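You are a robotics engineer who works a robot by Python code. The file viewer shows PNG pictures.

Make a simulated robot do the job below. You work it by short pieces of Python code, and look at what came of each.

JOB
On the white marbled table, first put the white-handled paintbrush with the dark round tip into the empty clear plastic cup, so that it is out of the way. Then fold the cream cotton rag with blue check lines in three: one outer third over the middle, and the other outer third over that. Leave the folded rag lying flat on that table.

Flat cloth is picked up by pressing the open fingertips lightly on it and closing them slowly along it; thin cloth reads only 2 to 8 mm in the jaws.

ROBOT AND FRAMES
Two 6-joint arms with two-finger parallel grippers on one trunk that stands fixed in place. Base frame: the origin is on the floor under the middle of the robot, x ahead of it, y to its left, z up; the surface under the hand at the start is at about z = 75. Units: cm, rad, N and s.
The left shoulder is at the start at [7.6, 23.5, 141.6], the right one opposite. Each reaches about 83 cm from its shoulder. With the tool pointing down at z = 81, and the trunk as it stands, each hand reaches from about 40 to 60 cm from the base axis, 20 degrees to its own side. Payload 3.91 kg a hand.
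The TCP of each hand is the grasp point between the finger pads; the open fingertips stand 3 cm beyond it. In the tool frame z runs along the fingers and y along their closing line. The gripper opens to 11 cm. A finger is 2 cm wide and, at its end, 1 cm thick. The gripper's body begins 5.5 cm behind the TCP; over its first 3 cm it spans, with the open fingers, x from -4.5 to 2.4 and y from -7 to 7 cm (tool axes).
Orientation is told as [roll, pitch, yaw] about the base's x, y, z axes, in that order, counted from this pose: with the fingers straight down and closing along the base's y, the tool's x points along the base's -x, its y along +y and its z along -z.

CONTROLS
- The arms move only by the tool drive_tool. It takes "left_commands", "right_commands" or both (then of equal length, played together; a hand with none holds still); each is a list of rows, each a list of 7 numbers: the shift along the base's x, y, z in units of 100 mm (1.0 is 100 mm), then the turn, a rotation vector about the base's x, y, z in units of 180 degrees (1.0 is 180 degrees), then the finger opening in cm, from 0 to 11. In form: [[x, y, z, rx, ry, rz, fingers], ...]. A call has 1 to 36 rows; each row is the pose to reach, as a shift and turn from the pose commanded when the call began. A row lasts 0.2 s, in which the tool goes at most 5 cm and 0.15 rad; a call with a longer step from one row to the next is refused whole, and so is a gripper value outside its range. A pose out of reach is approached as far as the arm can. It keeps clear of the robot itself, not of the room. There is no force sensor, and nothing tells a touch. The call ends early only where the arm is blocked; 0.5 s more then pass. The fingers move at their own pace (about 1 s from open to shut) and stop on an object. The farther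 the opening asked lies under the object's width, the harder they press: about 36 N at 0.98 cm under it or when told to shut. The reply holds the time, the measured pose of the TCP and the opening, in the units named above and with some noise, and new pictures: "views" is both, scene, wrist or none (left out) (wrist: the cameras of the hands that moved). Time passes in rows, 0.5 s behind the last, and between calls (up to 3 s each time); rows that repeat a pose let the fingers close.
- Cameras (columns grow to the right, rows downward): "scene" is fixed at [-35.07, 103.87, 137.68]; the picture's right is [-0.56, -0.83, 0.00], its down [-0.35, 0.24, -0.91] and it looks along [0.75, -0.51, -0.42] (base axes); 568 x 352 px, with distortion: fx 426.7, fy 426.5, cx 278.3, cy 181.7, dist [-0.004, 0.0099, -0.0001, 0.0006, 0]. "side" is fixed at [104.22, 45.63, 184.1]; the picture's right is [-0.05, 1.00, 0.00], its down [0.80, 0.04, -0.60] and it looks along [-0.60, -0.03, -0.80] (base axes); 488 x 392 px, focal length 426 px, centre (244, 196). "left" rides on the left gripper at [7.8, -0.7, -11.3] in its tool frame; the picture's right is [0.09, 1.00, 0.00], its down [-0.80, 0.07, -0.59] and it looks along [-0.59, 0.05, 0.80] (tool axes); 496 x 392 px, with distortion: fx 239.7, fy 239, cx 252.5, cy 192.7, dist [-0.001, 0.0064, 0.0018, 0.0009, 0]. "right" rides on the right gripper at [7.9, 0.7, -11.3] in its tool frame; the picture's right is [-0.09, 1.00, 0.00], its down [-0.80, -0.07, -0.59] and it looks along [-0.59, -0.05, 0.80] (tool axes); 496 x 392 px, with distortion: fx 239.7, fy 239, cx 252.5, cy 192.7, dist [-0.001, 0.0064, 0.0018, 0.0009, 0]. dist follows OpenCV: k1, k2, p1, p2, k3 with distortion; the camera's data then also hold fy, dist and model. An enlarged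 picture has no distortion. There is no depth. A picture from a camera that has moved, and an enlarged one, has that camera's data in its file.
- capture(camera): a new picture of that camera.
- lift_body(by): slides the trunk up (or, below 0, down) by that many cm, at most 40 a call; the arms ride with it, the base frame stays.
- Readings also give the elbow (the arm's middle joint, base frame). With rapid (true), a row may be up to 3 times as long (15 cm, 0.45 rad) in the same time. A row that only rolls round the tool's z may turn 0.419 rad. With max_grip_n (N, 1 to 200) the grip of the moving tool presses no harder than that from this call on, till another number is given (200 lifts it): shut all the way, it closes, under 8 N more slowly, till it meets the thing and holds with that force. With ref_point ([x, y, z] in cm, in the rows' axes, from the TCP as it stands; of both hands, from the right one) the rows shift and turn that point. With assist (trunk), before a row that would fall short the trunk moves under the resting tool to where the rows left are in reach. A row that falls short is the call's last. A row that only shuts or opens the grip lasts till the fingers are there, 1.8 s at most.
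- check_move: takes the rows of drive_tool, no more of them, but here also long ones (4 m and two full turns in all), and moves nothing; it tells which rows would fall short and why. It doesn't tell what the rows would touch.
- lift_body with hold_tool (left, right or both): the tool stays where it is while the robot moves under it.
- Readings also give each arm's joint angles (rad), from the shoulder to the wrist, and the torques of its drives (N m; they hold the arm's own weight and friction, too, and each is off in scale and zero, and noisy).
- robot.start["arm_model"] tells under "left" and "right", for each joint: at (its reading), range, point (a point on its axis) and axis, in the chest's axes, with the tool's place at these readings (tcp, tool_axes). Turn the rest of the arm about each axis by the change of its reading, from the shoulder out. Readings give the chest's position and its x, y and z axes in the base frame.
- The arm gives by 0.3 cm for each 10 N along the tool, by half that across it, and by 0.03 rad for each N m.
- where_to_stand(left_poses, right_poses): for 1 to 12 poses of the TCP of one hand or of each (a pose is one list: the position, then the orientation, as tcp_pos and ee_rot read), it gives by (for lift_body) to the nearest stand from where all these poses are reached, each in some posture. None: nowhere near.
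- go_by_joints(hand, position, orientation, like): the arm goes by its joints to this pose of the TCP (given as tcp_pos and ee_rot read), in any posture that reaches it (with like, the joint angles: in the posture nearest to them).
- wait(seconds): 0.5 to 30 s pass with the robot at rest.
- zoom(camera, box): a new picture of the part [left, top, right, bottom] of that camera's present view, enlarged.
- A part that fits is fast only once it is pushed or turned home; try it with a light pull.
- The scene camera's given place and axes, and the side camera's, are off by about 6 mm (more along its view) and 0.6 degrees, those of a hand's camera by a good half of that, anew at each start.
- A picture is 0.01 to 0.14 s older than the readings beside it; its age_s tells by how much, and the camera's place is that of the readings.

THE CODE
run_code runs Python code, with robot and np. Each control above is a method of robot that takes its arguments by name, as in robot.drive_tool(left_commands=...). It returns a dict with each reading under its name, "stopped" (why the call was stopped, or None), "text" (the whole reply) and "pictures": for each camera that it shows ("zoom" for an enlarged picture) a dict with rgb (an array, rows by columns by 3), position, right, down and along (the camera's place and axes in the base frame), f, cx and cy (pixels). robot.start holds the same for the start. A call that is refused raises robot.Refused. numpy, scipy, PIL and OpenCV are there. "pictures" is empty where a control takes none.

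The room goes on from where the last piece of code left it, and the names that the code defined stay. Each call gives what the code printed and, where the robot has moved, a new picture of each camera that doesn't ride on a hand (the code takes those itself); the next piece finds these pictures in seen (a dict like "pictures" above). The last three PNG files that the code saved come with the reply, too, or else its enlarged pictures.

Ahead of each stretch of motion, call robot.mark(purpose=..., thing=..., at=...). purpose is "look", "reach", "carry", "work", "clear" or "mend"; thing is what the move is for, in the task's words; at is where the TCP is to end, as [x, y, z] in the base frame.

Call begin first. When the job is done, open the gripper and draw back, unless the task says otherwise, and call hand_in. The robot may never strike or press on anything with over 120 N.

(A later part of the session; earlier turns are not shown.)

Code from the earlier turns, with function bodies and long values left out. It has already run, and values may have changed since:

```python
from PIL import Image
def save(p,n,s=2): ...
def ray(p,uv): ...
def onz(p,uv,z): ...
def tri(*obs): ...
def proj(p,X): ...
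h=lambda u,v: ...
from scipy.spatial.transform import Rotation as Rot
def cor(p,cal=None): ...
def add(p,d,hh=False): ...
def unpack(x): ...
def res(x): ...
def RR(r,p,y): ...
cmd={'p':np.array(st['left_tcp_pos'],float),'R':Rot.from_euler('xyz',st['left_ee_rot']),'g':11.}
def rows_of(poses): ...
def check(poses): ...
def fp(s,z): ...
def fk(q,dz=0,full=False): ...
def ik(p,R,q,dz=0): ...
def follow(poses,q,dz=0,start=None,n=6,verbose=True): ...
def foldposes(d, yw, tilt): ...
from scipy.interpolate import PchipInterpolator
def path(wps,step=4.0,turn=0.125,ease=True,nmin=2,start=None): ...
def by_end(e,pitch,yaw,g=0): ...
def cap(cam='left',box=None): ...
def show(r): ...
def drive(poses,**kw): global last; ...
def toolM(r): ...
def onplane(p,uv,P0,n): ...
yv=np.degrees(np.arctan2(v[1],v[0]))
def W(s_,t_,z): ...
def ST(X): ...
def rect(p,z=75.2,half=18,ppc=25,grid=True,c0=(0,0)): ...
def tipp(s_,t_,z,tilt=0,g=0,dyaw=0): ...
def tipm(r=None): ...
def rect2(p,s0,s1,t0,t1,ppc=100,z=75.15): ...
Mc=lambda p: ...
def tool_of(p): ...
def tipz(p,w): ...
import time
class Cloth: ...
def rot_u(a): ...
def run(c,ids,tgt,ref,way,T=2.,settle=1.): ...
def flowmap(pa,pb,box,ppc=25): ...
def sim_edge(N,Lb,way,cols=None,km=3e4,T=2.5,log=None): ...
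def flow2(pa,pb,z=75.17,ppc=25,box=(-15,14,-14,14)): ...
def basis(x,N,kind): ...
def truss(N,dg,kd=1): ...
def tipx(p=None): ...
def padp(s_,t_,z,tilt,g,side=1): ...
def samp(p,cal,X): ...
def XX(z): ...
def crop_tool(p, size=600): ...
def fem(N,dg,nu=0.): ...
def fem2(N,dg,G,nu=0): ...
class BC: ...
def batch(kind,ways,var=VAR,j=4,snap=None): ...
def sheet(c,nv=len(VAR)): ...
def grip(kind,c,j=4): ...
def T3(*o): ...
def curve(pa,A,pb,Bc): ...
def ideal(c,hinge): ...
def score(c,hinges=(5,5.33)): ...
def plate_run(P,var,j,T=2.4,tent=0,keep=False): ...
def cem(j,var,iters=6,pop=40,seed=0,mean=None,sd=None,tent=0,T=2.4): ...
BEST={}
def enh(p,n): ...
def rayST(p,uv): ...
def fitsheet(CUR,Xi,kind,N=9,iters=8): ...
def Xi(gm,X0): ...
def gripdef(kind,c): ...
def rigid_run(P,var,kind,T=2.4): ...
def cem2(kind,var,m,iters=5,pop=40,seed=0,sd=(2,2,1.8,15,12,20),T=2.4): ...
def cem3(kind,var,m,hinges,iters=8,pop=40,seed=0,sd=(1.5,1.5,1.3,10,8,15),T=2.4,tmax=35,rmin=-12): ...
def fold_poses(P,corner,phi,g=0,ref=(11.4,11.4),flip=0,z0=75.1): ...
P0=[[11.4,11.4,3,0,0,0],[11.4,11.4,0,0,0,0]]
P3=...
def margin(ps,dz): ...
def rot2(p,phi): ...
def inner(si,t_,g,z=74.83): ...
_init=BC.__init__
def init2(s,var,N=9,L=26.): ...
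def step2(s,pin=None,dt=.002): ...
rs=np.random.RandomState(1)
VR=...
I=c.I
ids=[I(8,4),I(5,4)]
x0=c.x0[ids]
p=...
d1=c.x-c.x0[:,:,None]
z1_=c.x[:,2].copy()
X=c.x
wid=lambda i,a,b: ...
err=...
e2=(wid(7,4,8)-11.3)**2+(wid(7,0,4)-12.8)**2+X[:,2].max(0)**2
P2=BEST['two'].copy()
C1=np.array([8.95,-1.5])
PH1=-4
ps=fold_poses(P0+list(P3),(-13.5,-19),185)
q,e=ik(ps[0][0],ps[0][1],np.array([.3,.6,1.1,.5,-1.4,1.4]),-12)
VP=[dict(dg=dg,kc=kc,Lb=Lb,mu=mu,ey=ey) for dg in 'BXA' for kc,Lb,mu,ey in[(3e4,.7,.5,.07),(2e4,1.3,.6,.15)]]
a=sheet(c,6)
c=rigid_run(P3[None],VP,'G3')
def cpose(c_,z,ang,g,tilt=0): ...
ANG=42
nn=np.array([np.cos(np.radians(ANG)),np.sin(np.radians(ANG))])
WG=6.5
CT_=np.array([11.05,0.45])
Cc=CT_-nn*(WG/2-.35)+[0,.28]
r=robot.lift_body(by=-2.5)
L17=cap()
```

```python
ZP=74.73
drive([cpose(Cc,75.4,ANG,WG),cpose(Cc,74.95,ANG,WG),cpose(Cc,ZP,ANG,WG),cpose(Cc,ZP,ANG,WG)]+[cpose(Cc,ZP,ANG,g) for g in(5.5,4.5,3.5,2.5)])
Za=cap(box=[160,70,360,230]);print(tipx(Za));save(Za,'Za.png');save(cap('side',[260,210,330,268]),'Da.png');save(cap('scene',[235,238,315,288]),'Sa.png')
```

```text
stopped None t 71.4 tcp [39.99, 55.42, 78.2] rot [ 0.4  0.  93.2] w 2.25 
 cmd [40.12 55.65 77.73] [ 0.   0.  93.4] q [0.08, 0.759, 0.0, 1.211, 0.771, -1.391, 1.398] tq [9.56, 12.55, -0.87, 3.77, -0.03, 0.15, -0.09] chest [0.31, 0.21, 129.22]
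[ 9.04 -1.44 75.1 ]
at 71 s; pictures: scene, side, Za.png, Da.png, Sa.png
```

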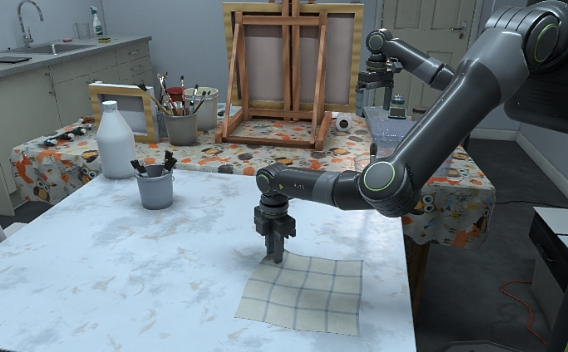

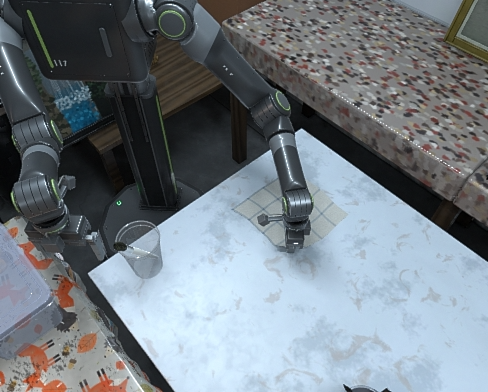

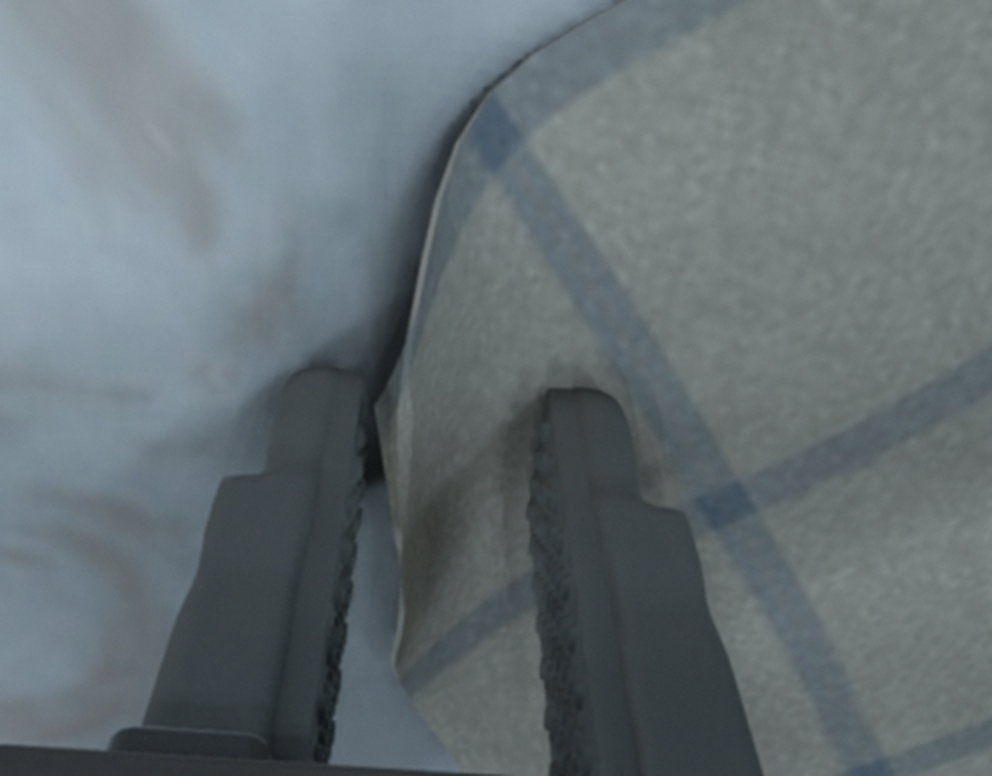

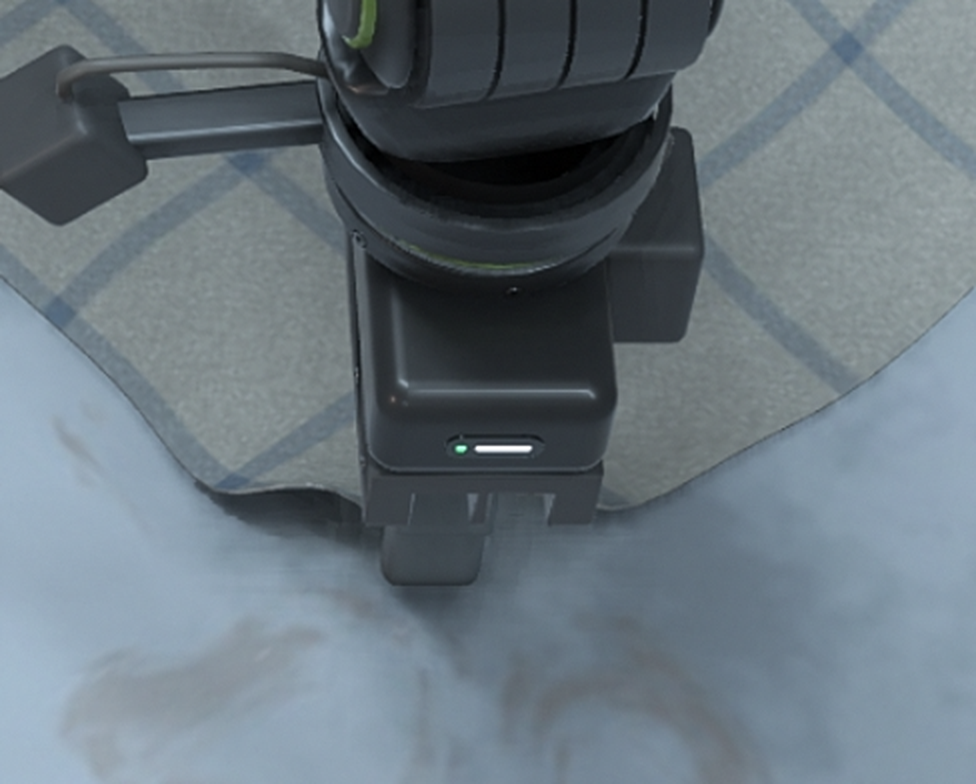

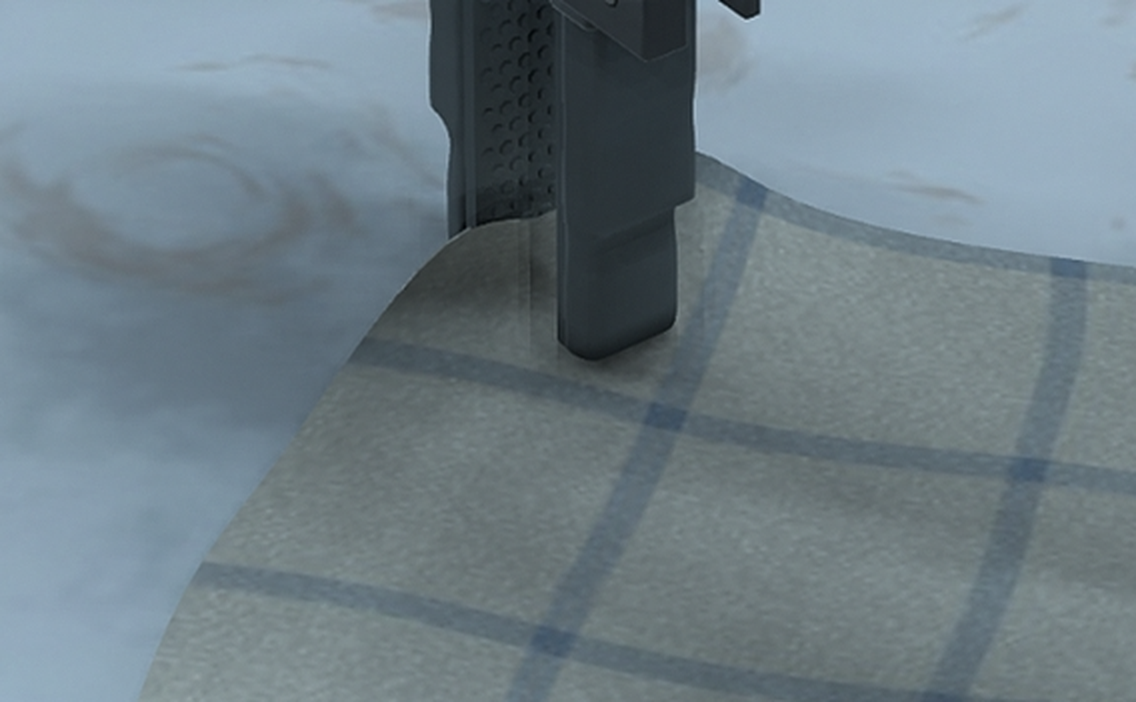

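```python
robot.mark(purpose='work',thing='cream cotton rag, pinch the far corner',at=list(map(float,cpose(Cc,ZP,ANG,0)[0].round(1))))
drive([cpose(Cc,ZP,ANG,1.3),cpose(Cc,ZP,ANG,0)])
Za=cap(box=[160,70,360,230]);print(tipx(Za));save(Za,'Za.png')
SB2=[195,160,375,305];CB2=[195,215,400,345]
S18=cap('scene',CB2);save(S18,'Sa.png');Image.fromarray(rect(S18,half=20,ppc=22,c0=(0,-9))).save('Sr.png')
```

```text
stopped None t 72.6 tcp [40.1, 55.48, 78.17] rot [ 0.3  0.  93.2] w 0.23 
 cmd [40.12 55.65 77.73] [ 0.   0.  93.4] q [0.082, 0.759, 0.0, 1.211, 0.77, -1.391, 1.398] tq [7.26, 12.3, -0.95, 4.36, 0.1, -0.12, -0.05] chest [0.33, 0.25, 129.22]
[ 9.07 -1.39 75.11]
at 73 s; pictures: scene, side, Za.png, Sa.png, Sr.png
```

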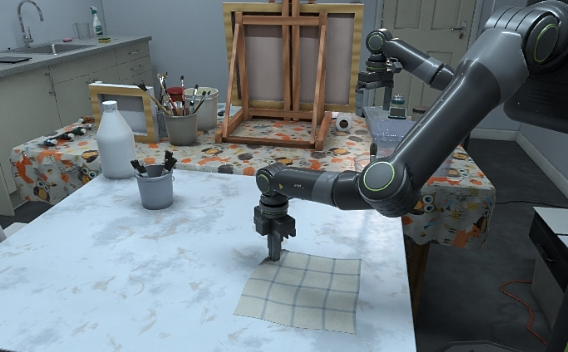

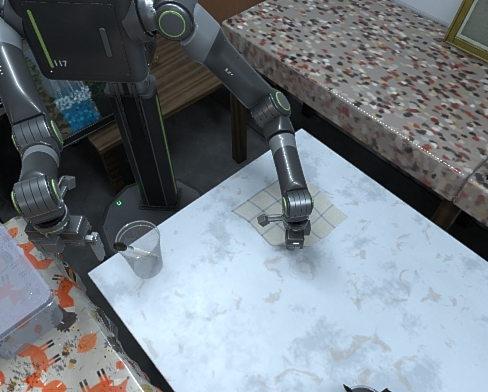

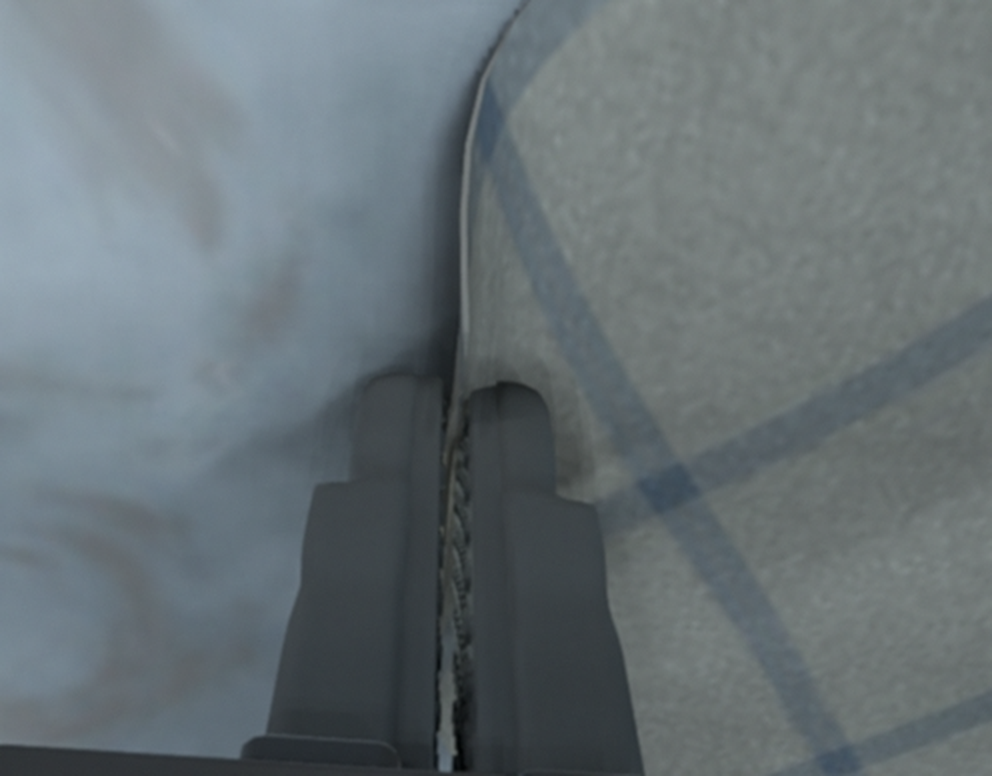

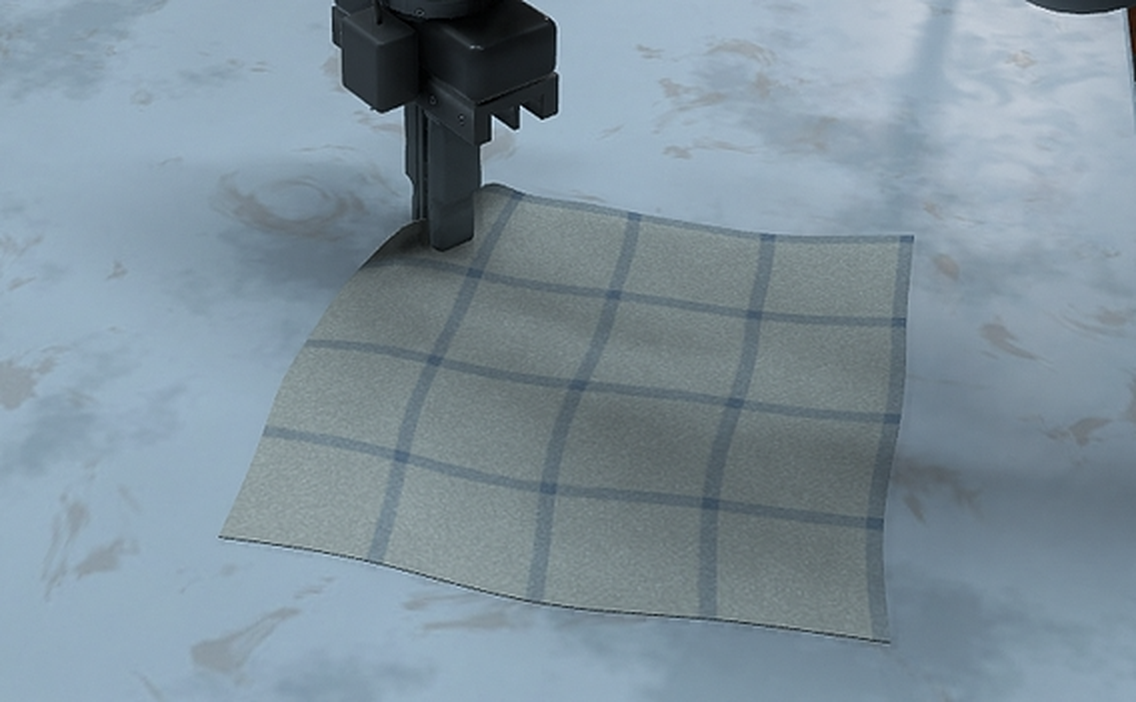

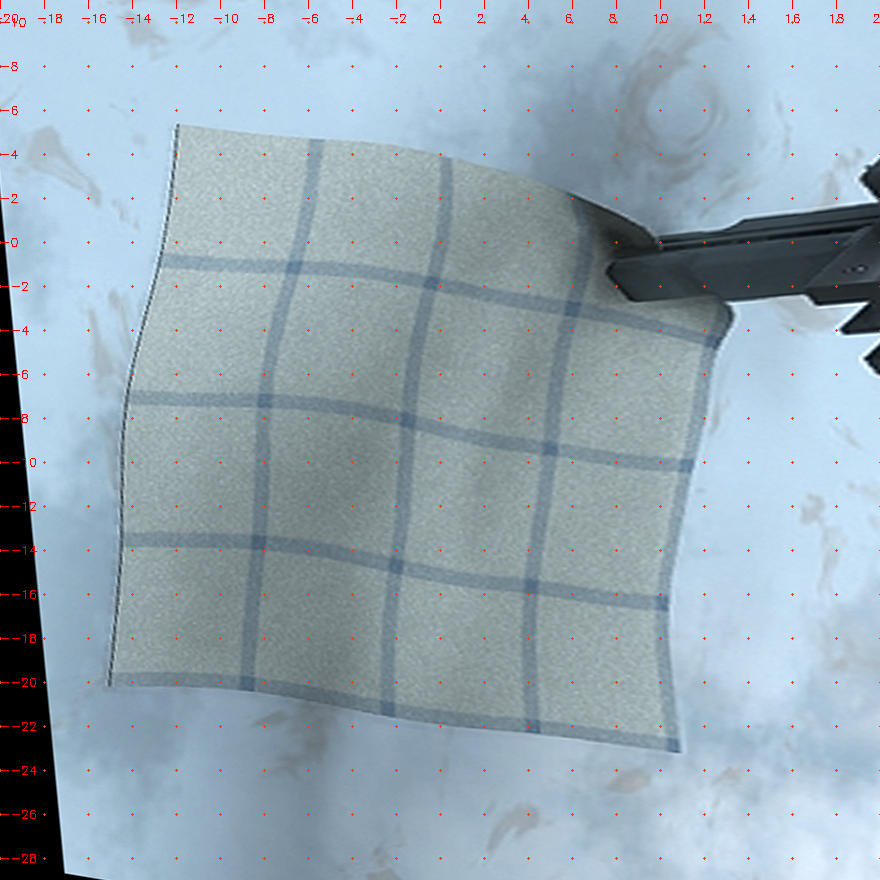

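```python
def fold_poses2(P,O,phi,Rp,g=0):
    F=Rot.from_euler('z',yv+phi,degrees=True);out=[]
    for r in P:
        R=F*Rot.from_euler('zyx',[r[5],-r[3],r[4]],degrees=True)*F.inv()*Rp
        tip=O+F.apply([r[0]-11.4,r[1]-11.4,r[2]]);out.append((tip-R.apply([0,0,-3]),R,g))
    return out
O1=W(Cc[0],Cc[1],74.9);Rp1=cmd['R'];PH1=-7
FP=fold_poses2([[11.2,11.1,.8,1,0,-2]]+list(P2),O1,PH1,Rp1)
pa=path(FP[:3],step=2.0,turn=.135);c=check(pa+FP[3:])
robot.mark(purpose='work',thing='cream cotton rag, fold the first outer third over the middle',at=list(map(float,FP[-1][0].round(1))))
def look(n=''):
    global Sx,Dx,Lx
    Sx=cap('scene',CB2);Dx=cap('side',SB2);Lx=cap();print(tipx(Lx));save(Sx,'Sa.png');save(Dx,'Da.png');save(Lx,'La.png')
if 'short' not in c['text']:
    drive(pa);look()
```

```text
every row is in reach
stopped None t 74.9 tcp [33.27, 57.1, 83.48] rot [-16.6   4.8  46.5] w 0.19 
 cmd [33.41 57.32 83.12] [-16.7   4.9  46.5] q [-0.232, 1.042, 0.0, 1.379, 1.407, -1.175, 0.482] tq [5.62, 15.6, -1.02, 3.76, 0.17, 0.01, -0.03] chest [0.43, 0.42, 129.07]
[ 3.55 -4.8  80.63]
at 75 s; pictures: scene, side, Sa.png, Da.png, La.png
```

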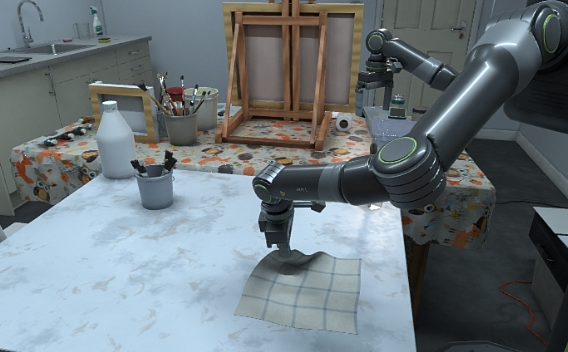

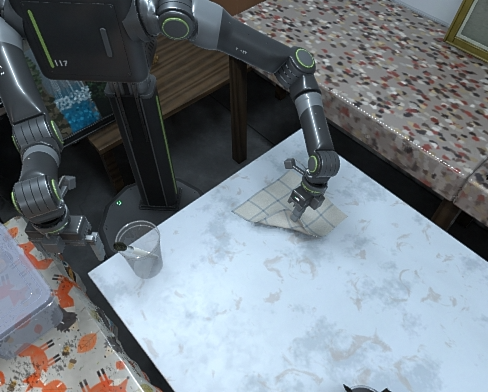

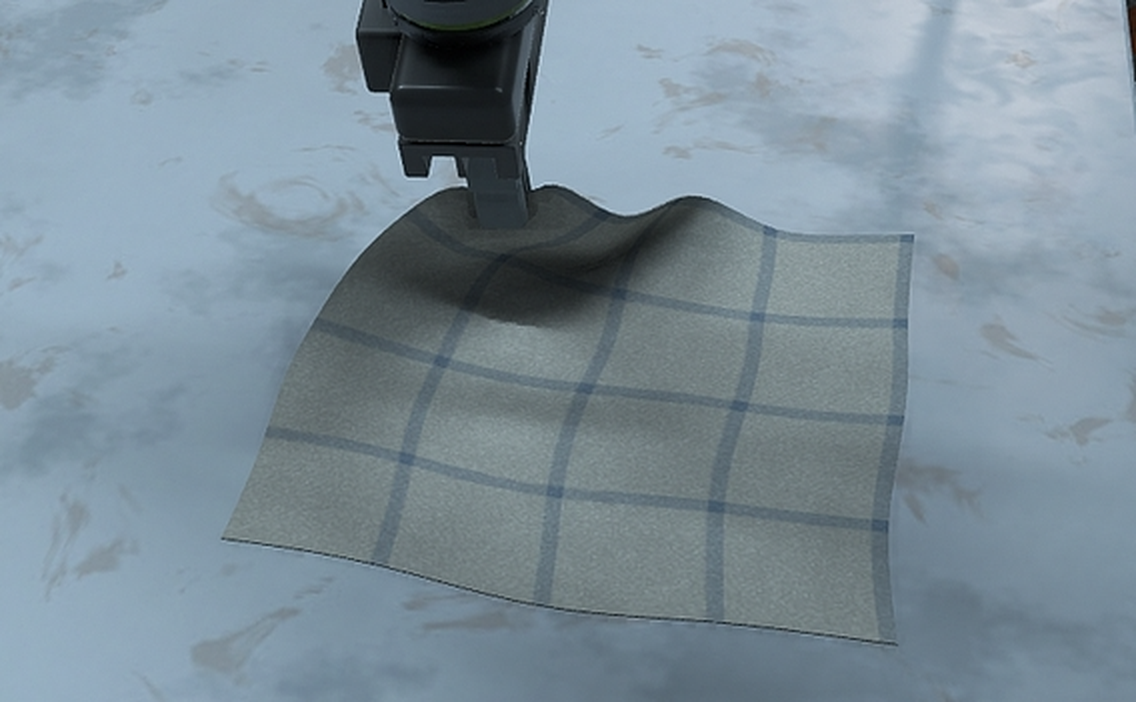

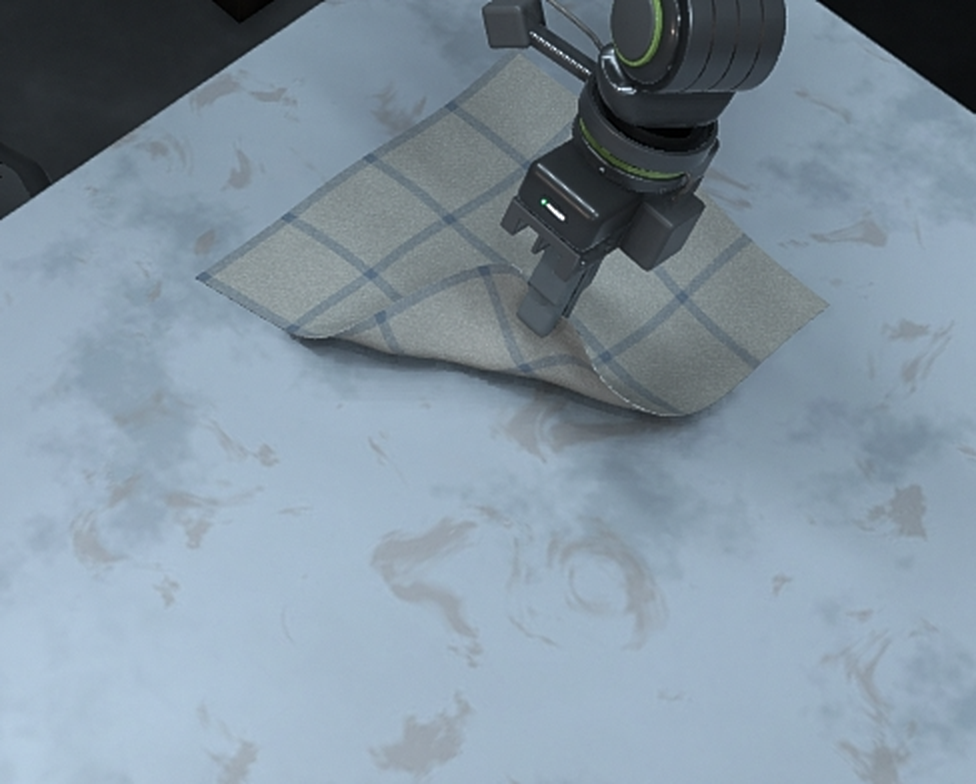

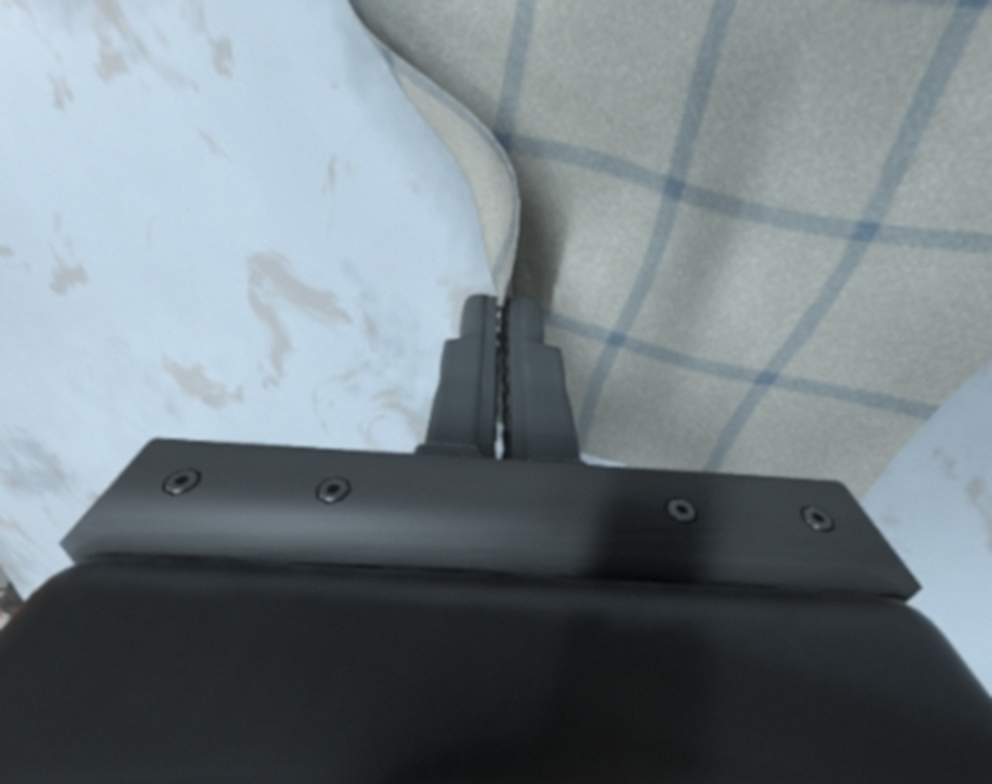

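```python
ob={'e4':T3((Dx,(381,315)),(Sx,(668,207))),'e6':T3((Dx,(484,268)),(Sx,(603,210))),'G66':T3((Dx,(526,370)),(Sx,(505,260))),'e2':T3((Dx,(292,331)),(Sx,(770,229))),'D':T3((Dx,(196,278)),(Sx,(914,235))),'s4':T3((Dx,(650,412)),(Sx,(316,324))),'B':T3((Dx,(829,304)),(Sx,(221,539)))}
def canon(p,O=(9.07,-1.4),ph=PH1): return np.r_[rot2(p[:2]-np.array(O),-ph)+11.4,p[2]-75.2]
for k,x in ob.items():print(k,x,canon(x[0]).round(1))
Dz=cap('side',[225,190,335,250]);Sz=cap('scene',[235,230,350,290]);save(Dz,'Dz.png');save(Sz,'Sz.png')
```

```text
e4 (array([  7.54, -11.95,  78.43]), [0.26, 0.26]) [11.2  0.7  3.2]
e6 (array([ 2.87, -8.87, 81.18]), [0.02, 0.02]) [6.2 3.2 6. ]
G66 (array([ 4.33, -4.47, 77.19]), [0.09, 0.09]) [7.1 7.8 2. ]
e2 (array([ 10.2 , -16.49,  75.58]), [0.04, 0.04]) [14.4 -3.4  0.4]
D (array([ 10.93, -23.24,  75.19]), [0.02, 0.02]) [ 15.9 -10.1  -0. ]
s4 (array([ 1.04,  2.73, 75.86]), [0.74, 0.74]) [ 2.9 14.5  0.7]
B (array([-12.02,   5.21,  75.18]), [0.02, 0.02]) [-10.3  15.4  -0. ]
at 75 s; pictures: Dz.png, Sz.png
```

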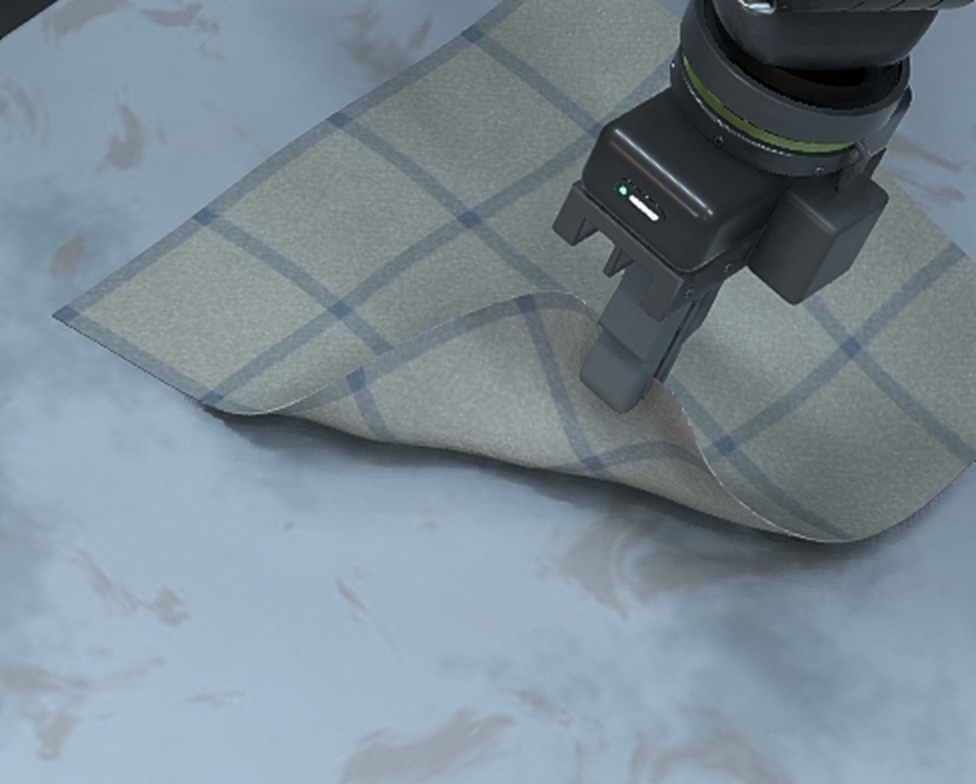

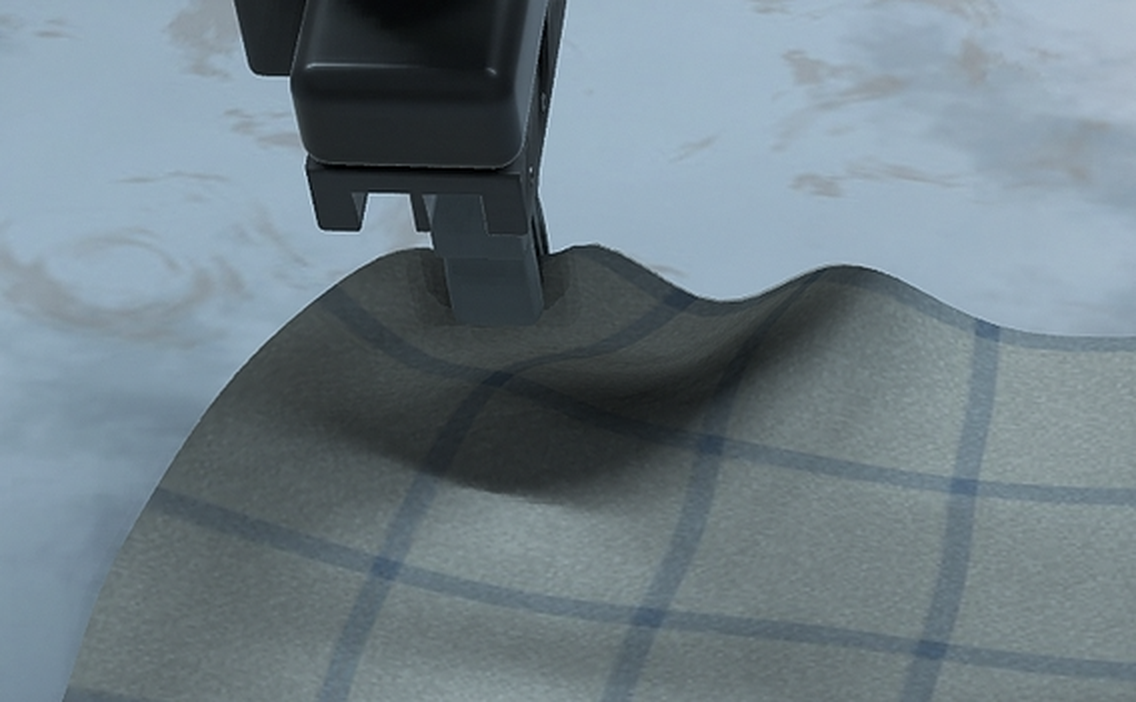

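```python
def make(var,N):
    c=BC(var,N=N);sc=(3.25/c.h)**2
    wd=np.where(c.ty[:,None]>0,np.array([v_.get('wd',1) for v_ in var]),1).astype('f')
    c.kc*=sc*wd;c.kt*=sc*wd;c.dt=.002 if N<=9 else .00125 if N<=13 else .001
    c.cd*=wd;return c
def g3(c,dep=5.9):
    r=.7071;n=np.array([r,r,0]);e=np.array([r,-r,0]);a=(np.array([13,13,0])-c.x0)@n;l=c.x0@e
    ap=2.3 if c.N==9 else dep/2
    ids=np.where((a<dep+.1)&(np.abs(l)<(2.4 if c.N==9 else 1.7)))[0];o=np.array([13,13,0])-n*dep/2
    z=np.where(a[ids]<ap,dep-2*ap+a[ids],dep-a[ids]);z=np.clip(z-(0.6 if c.N==9 else 0),0,9)
    return list(ids),o+np.outer(l[ids],e)+np.outer(np.sign(ap-a[ids])*.15,n)+np.outer(z,[0,0,1]),o
def traj(P,start,T,dt):
    K=P.shape[1];n=int(T/dt)
    return PchipInterpolator(np.linspace(0,1,K+1),np.concatenate([np.tile(start,(len(P),1,1)),P],1),axis=1)(np.arange(1,n+1)/n)
def play(c,Y,nv,hold=.2):
    Rm=Rot.from_euler('zyx',np.radians(np.stack([Y[...,5],-Y[...,3],Y[...,4]],-1)).reshape(-1,3)).as_matrix().reshape(*Y.shape[:2],3,3)
    Q=(np.einsum('pnij,kj->nkip',Rm,c.tgt-c.ref)+(Y[...,:3]+c.ref-[11.4,11.4,0]).transpose(1,2,0)[:,None]).repeat(nv,-1).astype('f')
    for q in Q:c.step((c.ids,q),c.dt)
    for k in range(int(hold/c.dt)):c.step((c.ids,q),c.dt)
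def pinched(var,N):
    c=make(var,N);c.ids,c.tgt,c.ref=g3(c);x0=c.x0[c.ids];n=int(.6/c.dt)
    for k in range(n):
        f=(k+1)/n;p=x0+(c.tgt-x0)*f;p[:,2]=c.tgt[:,2]*np.sqrt(1-(1-f)**2);c.step((c.ids,p[:,:,None]),c.dt)
    return c
def mark_(c,a,b):
    B=np.outer(basis(np.array([a]),c.N,'bs')[0],basis(np.array([b]),c.N,'bs')[0]).ravel()
    return np.einsum('n,nib->ib',B,c.x)-(c.ref-[11.4,11.4,0])[:,None]
MK={'e4':(1,.5125),'e6':(1,.7625),'G66':(.7375,.7625),'e2':(1,.2625),'D':(1,0),'s4':(.4875,1)}
rs=np.random.RandomState(2);FIT={};t0_=time.time()
for N,nb in[(9,400),(13,150)]:
    VR=[dict(dg=str(rs.choice(['A','B','X'])),kc=float(np.exp(rs.uniform(np.log(6e3),np.log(6e4)))),Lb=rs.uniform(.6,2.6),mu=rs.uniform(.3,.9),ey=float(np.exp(rs.uniform(np.log(.04),np.log(.6)))),wd=float(np.exp(rs.uniform(np.log(.05),0)))) for i in range(nb)]
    c=pinched(VR,N);play(c,traj(P2[None,:2],[11.4,11.4,0,0,0,0],1.5,c.dt),nb,.5)
    off=mark_(c,0,1)-canon(ob['B'][0])[:,None]
    err=sum(((mark_(c,*MK[k])-canon(ob[k][0])[:,None]-off*.5)**2).sum(0) for k in MK);FIT[N]=(VR,err)
    for b in np.argsort(err)[:10]:print(N,{k:(round(x,2) if k!='dg' else x) for k,x in VR[b].items()},err[b].round(1),[mark_(c,*MK[k])[:,b].round(1).tolist() for k in('e2','e4','e6','G66')])
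    print({d:np.sort(err[[v_['dg']==d for v_ in VR]])[:5].round(1) for d in 'ABX'},time.time()-t0_)
```

```text
9 {'dg': 'X', 'kc': 9793.06, 'Lb': 0.6, 'mu': 0.36, 'ey': 0.06, 'wd': 0.23} 10.3 [[13.4, -5.0, 0.2], [10.5, -0.3, 2.8], [6.8, 3.6, 6.4], [6.3, 7.1, 1.6]]
9 {'dg': 'X', 'kc': 22067.83, 'Lb': 0.66, 'mu': 0.32, 'ey': 0.08, 'wd': 0.14} 10.4 [[13.4, -4.9, 0.2], [10.6, -0.3, 2.9], [6.9, 3.6, 6.4], [6.4, 7.1, 1.6]]
9 {'dg': 'X', 'kc': 20776.36, 'Lb': 0.65, 'mu': 0.38, 'ey': 0.09, 'wd': 0.14} 10.6 [[13.4, -5.0, 0.2], [10.7, -0.3, 2.9], [6.9, 3.6, 6.4], [6.4, 7.1, 1.5]]
9 {'dg': 'B', 'kc': 45069.11, 'Lb': 0.77, 'mu': 0.31, 'ey': 0.21, 'wd': 0.08} 10.6 [[13.4, -5.0, 0.3], [10.5, -0.4, 2.8], [6.8, 3.6, 6.4], [6.3, 7.1, 1.4]]
9 {'dg': 'B', 'kc': 10606.41, 'Lb': 1.46, 'mu': 0.31, 'ey': 0.12, 'wd': 0.31} 10.7 [[13.4, -5.0, 0.3], [10.4, -0.4, 2.8], [6.8, 3.6, 6.4], [6.3, 7.2, 1.4]]
9 {'dg': 'B', 'kc': 9615.75, 'Lb': 1.04, 'mu': 0.39, 'ey': 0.09, 'wd': 0.49} 10.9 [[13.4, -5.1, 0.3], [10.3, -0.6, 2.8], [6.8, 3.6, 6.4], [6.3, 7.1, 1.4]]
9 {'dg': 'B', 'kc': 15896.08, 'Lb': 1.67, 'mu': 0.33, 'ey': 0.3, 'wd': 0.25} 10.9 [[13.4, -5.0, 0.2], [10.6, -0.4, 2.8], [6.9, 3.6, 6.5], [6.3, 7.2, 1.5]]
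9 {'dg': 'B', 'kc': 16051.98, 'Lb': 0.8, 'mu': 0.35, 'ey': 0.39, 'wd': 0.08} 11.0 [[13.3, -4.9, 0.3], [10.3, -0.3, 2.7], [6.7, 3.8, 6.2], [6.3, 7.1, 1.3]]
9 {'dg': 'B', 'kc': 36293.23, 'Lb': 0.71, 'mu': 0.49, 'ey': 0.14, 'wd': 0.07} 11.0 [[13.4, -5.0, 0.3], [10.5, -0.4, 2.8], [6.8, 3.7, 6.4], [6.3, 7.1, 1.3]]
9 {'dg': 'X', 'kc': 9089.54, 'Lb': 1.03, 'mu': 0.5, 'ey': 0.12, 'wd': 0.1} 11.1 [[13.3, -5.0, 0.2], [10.5, -0.3, 2.7], [6.8, 3.7, 6.3], [6.3, 7.1, 1.4]]
{'A': array([11.3, 11.4, 11.6, 11.8, 11.9]), 'B': array([10.6, 10.7, 10.9, 10.9, 11. ]), 'X': array([10.3, 10.4, 10.6, 11.1, 11.2])} 10.678126811981201
13 {'dg': 'A', 'kc': 10474.51, 'Lb': 1.74, 'mu': 0.54, 'ey': 0.1, 'wd': 0.43} 6.4 [[13.6, -4.8, 0.2], [11.0, -0.2, 3.4], [6.1, 3.0, 6.1], [6.4, 7.3, 2.1]]
13 {'dg': 'B', 'kc': 40264.71, 'Lb': 2.0, 'mu': 0.36, 'ey': 0.27, 'wd': 0.07} 7.3 [[13.5, -4.8, 0.1], [10.8, -0.3, 3.2], [6.2, 3.1, 6.4], [6.4, 7.3, 1.7]]
13 {'dg': 'A', 'kc': 26475.48, 'Lb': 1.9, 'mu': 0.7, 'ey': 0.16, 'wd': 0.24} 7.4 [[13.4, -5.0, 0.3], [10.9, -0.3, 3.5], [6.2, 3.1, 6.4], [6.3, 7.2, 2.0]]
13 {'dg': 'X', 'kc': 37116.14, 'Lb': 1.71, 'mu': 0.68, 'ey': 0.09, 'wd': 0.24} 7.5 [[13.4, -5.1, 0.4], [10.4, -0.6, 3.5], [5.9, 3.2, 6.4], [6.3, 7.2, 2.0]]
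13 {'dg': 'X', 'kc': 42970.98, 'Lb': 1.36, 'mu': 0.54, 'ey': 0.17, 'wd': 0.28} 7.5 [[13.5, -5.0, 0.7], [9.8, -0.8, 3.4], [5.6, 3.3, 6.2], [6.4, 7.2, 2.0]]
13 {'dg': 'X', 'kc': 18075.5, 'Lb': 1.82, 'mu': 0.42, 'ey': 0.37, 'wd': 0.25} 7.6 [[13.6, -4.9, 0.3], [10.8, -0.3, 3.5], [6.3, 3.2, 6.7], [6.4, 7.3, 1.9]]
13 {'dg': 'X', 'kc': 38414.59, 'Lb': 1.39, 'mu': 0.41, 'ey': 0.45, 'wd': 0.14} 7.6 [[13.4, -4.9, 0.5], [9.7, -0.7, 3.0], [5.5, 3.3, 5.9], [6.4, 7.2, 1.9]]
13 {'dg': 'X', 'kc': 21962.22, 'Lb': 1.95, 'mu': 0.72, 'ey': 0.36, 'wd': 0.08} 7.8 [[13.4, -4.9, 0.1], [11.0, -0.2, 3.2], [6.3, 3.1, 6.3], [6.3, 7.2, 1.8]]
13 {'dg': 'X', 'kc': 34839.87, 'Lb': 1.97, 'mu': 0.64, 'ey': 0.48, 'wd': 0.06} 7.8 [[13.4, -4.9, 0.1], [11.1, -0.1, 3.2], [6.3, 3.1, 6.2], [6.3, 7.2, 1.7]]
13 {'dg': 'X', 'kc': 36456.8, 'Lb': 0.71, 'mu': 0.69, 'ey': 0.19, 'wd': 0.51} 7.9 [[13.6, -5.1, 0.8], [9.7, -0.8, 3.4], [5.7, 3.3, 6.3], [6.4, 7.3, 2.0]]
{'A': array([6.4, 7.4, 8.5, 9.3, 9.3]), 'B': array([7.3, 8.1, 8.8, 9.5, 9.7]), 'X': array([7.5, 7.5, 7.6, 7.6, 7.8])} 22.24948263168335
at 75 s; pictures: none, as the robot has not moved
```

```python
import copy
def tile(c,n):
    d=copy.copy(c);d.B=c.B*n
    for k in('x','v','lr','ey','kc','kt','cd','kb','mu'):setattr(d,k,np.ascontiguousarray(np.tile(getattr(c,k),n)))
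    return d
def score2(c,depths=(6.5,7.6,8.67,9.75),pen=(.15,.05,0,.05)):
    best=None;X=c.x[:,:2]-c.x[:,:2].mean(0)
    for dp,pn in zip(depths,pen):
        Y=c.x0[:,:2].copy();sh=13-dp;m=Y[:,0]>sh;Y[m,0]=2*sh-Y[m,0];Y-=Y.mean(0)
        a=np.arctan2((Y[:,0,None]*X[:,1]-Y[:,1,None]*X[:,0]).sum(0),(Y[:,0,None]*X[:,0]+Y[:,1,None]*X[:,1]).sum(0))
        Yr=np.stack([Y[:,0,None]*np.cos(a)-Y[:,1,None]*np.sin(a),Y[:,0,None]*np.sin(a)+Y[:,1,None]*np.cos(a)],1)
        e=np.sqrt((((X-Yr)**2).sum(1)+c.x[:,2]**2).mean(0))+pn;best=e if best is None else np.minimum(best,e)
    return best
CUR0={}
for N,pick in[(9,[1,4,5,8,9]),(13,[0,2,3,5])]:
    VR,err=FIT[N];o=np.argsort(err);var=[VR[o[k]] for k in pick]
    c=pinched(var,N);play(c,traj(P2[None,:2],[11.4,11.4,0,0,0,0],1.5,c.dt),len(var),.5);CUR0[N]=c
def cont(N,P,T,start=None,rel=True):
    c0=CUR0[N];c=tile(c0,len(P));play(c,traj(P,P2[1] if start is None else start,T,c.dt),c0.B);c.held=c.x.copy()
    if rel:
        for k in range(int(.6/c.dt)):c.step(None,c.dt)
    return c
cands=np.array([[[2.9,8.5,5.9,18,-10,-78],[1.5,11.2,4.1,28,-9,-87],[1.1,12.6,3,29,-8,-83],[.7,14.1,2,30,-6,-79]],
 [[2,9,7,18,-10,-70],[-2,11,6,28,-9,-87],[-3,12.6,4,29,-8,-83],[-3,14,2,30,-6,-79]],
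 [[1,9,10,18,-10,-70],[-5,12,11,28,-9,-87],[-7,15,6,29,-8,-83],[-4,15,2,30,-6,-79]],
 [[1,6,8,18,-10,-70],[-5,6,8,28,-9,-87],[-6,11,5,29,-8,-83],[-4,15,2,30,-6,-79]]],float)
t0_=time.time();ims=[]
for N in(9,13):
    c=cont(N,cands,2.4);print(score2(c).reshape(4,-1).round(1));ims.append(sheet(c,CUR0[N].B))
Image.fromarray(np.hstack(ims)).save('sim7.png');print(time.time()-t0_)
```

```text
[[1.4 1.2 1.5 1.6 2.4]
 [2.6 1.6 1.6 1.7 2.6]
 [2.8 1.9 2.5 3.6 4.3]
 [2.7 1.6 1.7 1.8 3.1]]
[[2.4 2.4 0.9 0.3]
 [2.9 2.9 4.1 1.1]
 [5.2 4.9 4.9 1.5]
 [3.5 3.5 3.2 2. ]]
5.761402606964111
at 75 s; pictures: sim7.png
```

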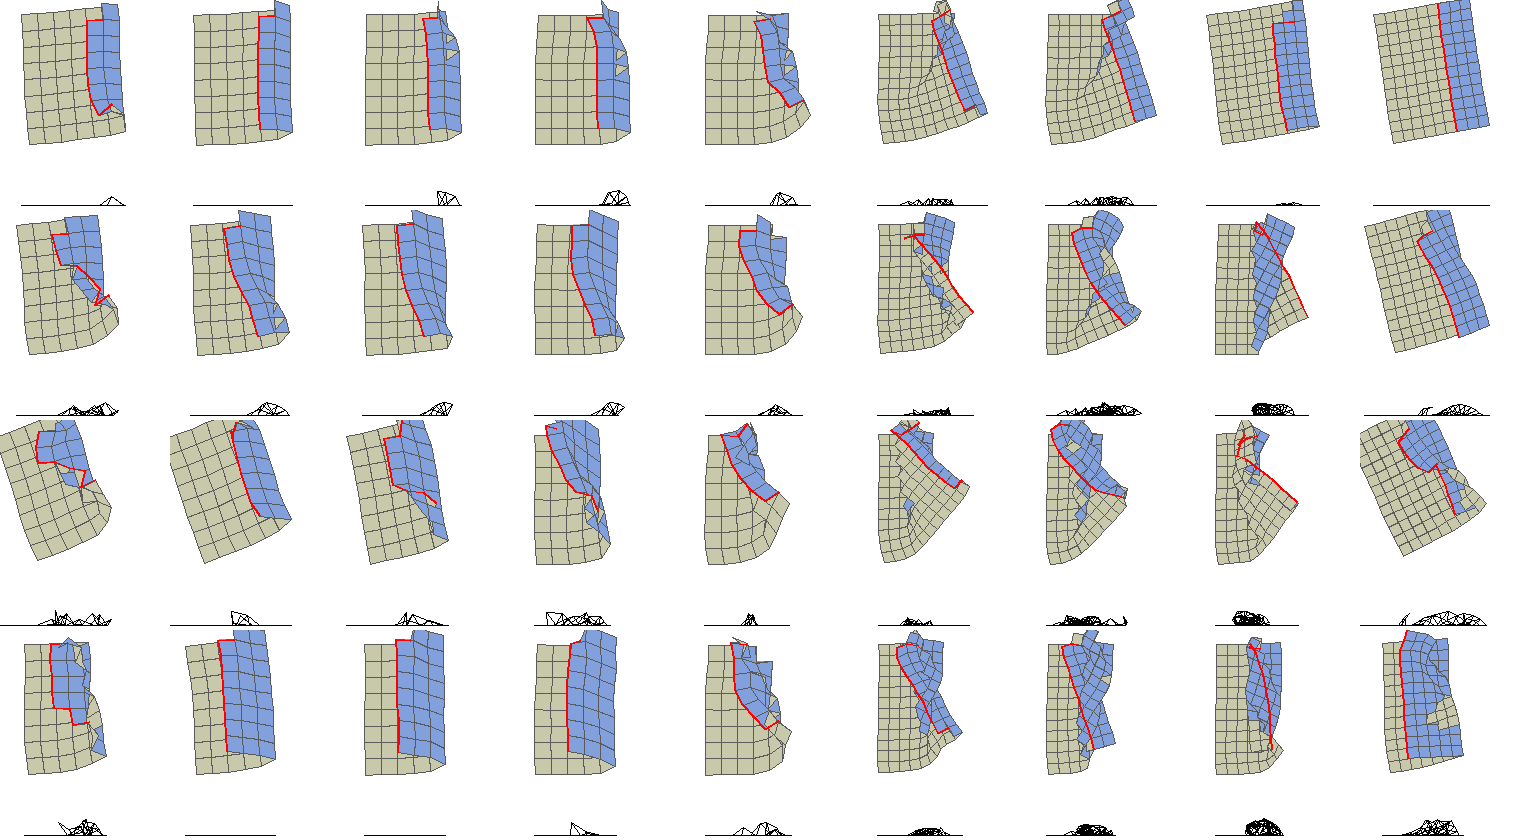

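```python
import inspect
look()
print(tipm(), cmd)
```

```text
[ 3.55 -4.8  80.63]
[ 3.47 -4.66 80.62] {'p': array([33.405, 57.316, 83.122]), 'R': Rotation.from_matrix(array([[ 0.686, -0.711, -0.152],
                            [ 0.723,  0.642,  0.257],
                            [-0.085, -0.286,  0.954]])), 'g': 0.0}
at 75 s; pictures: Sa.png, Da.png, La.png
```

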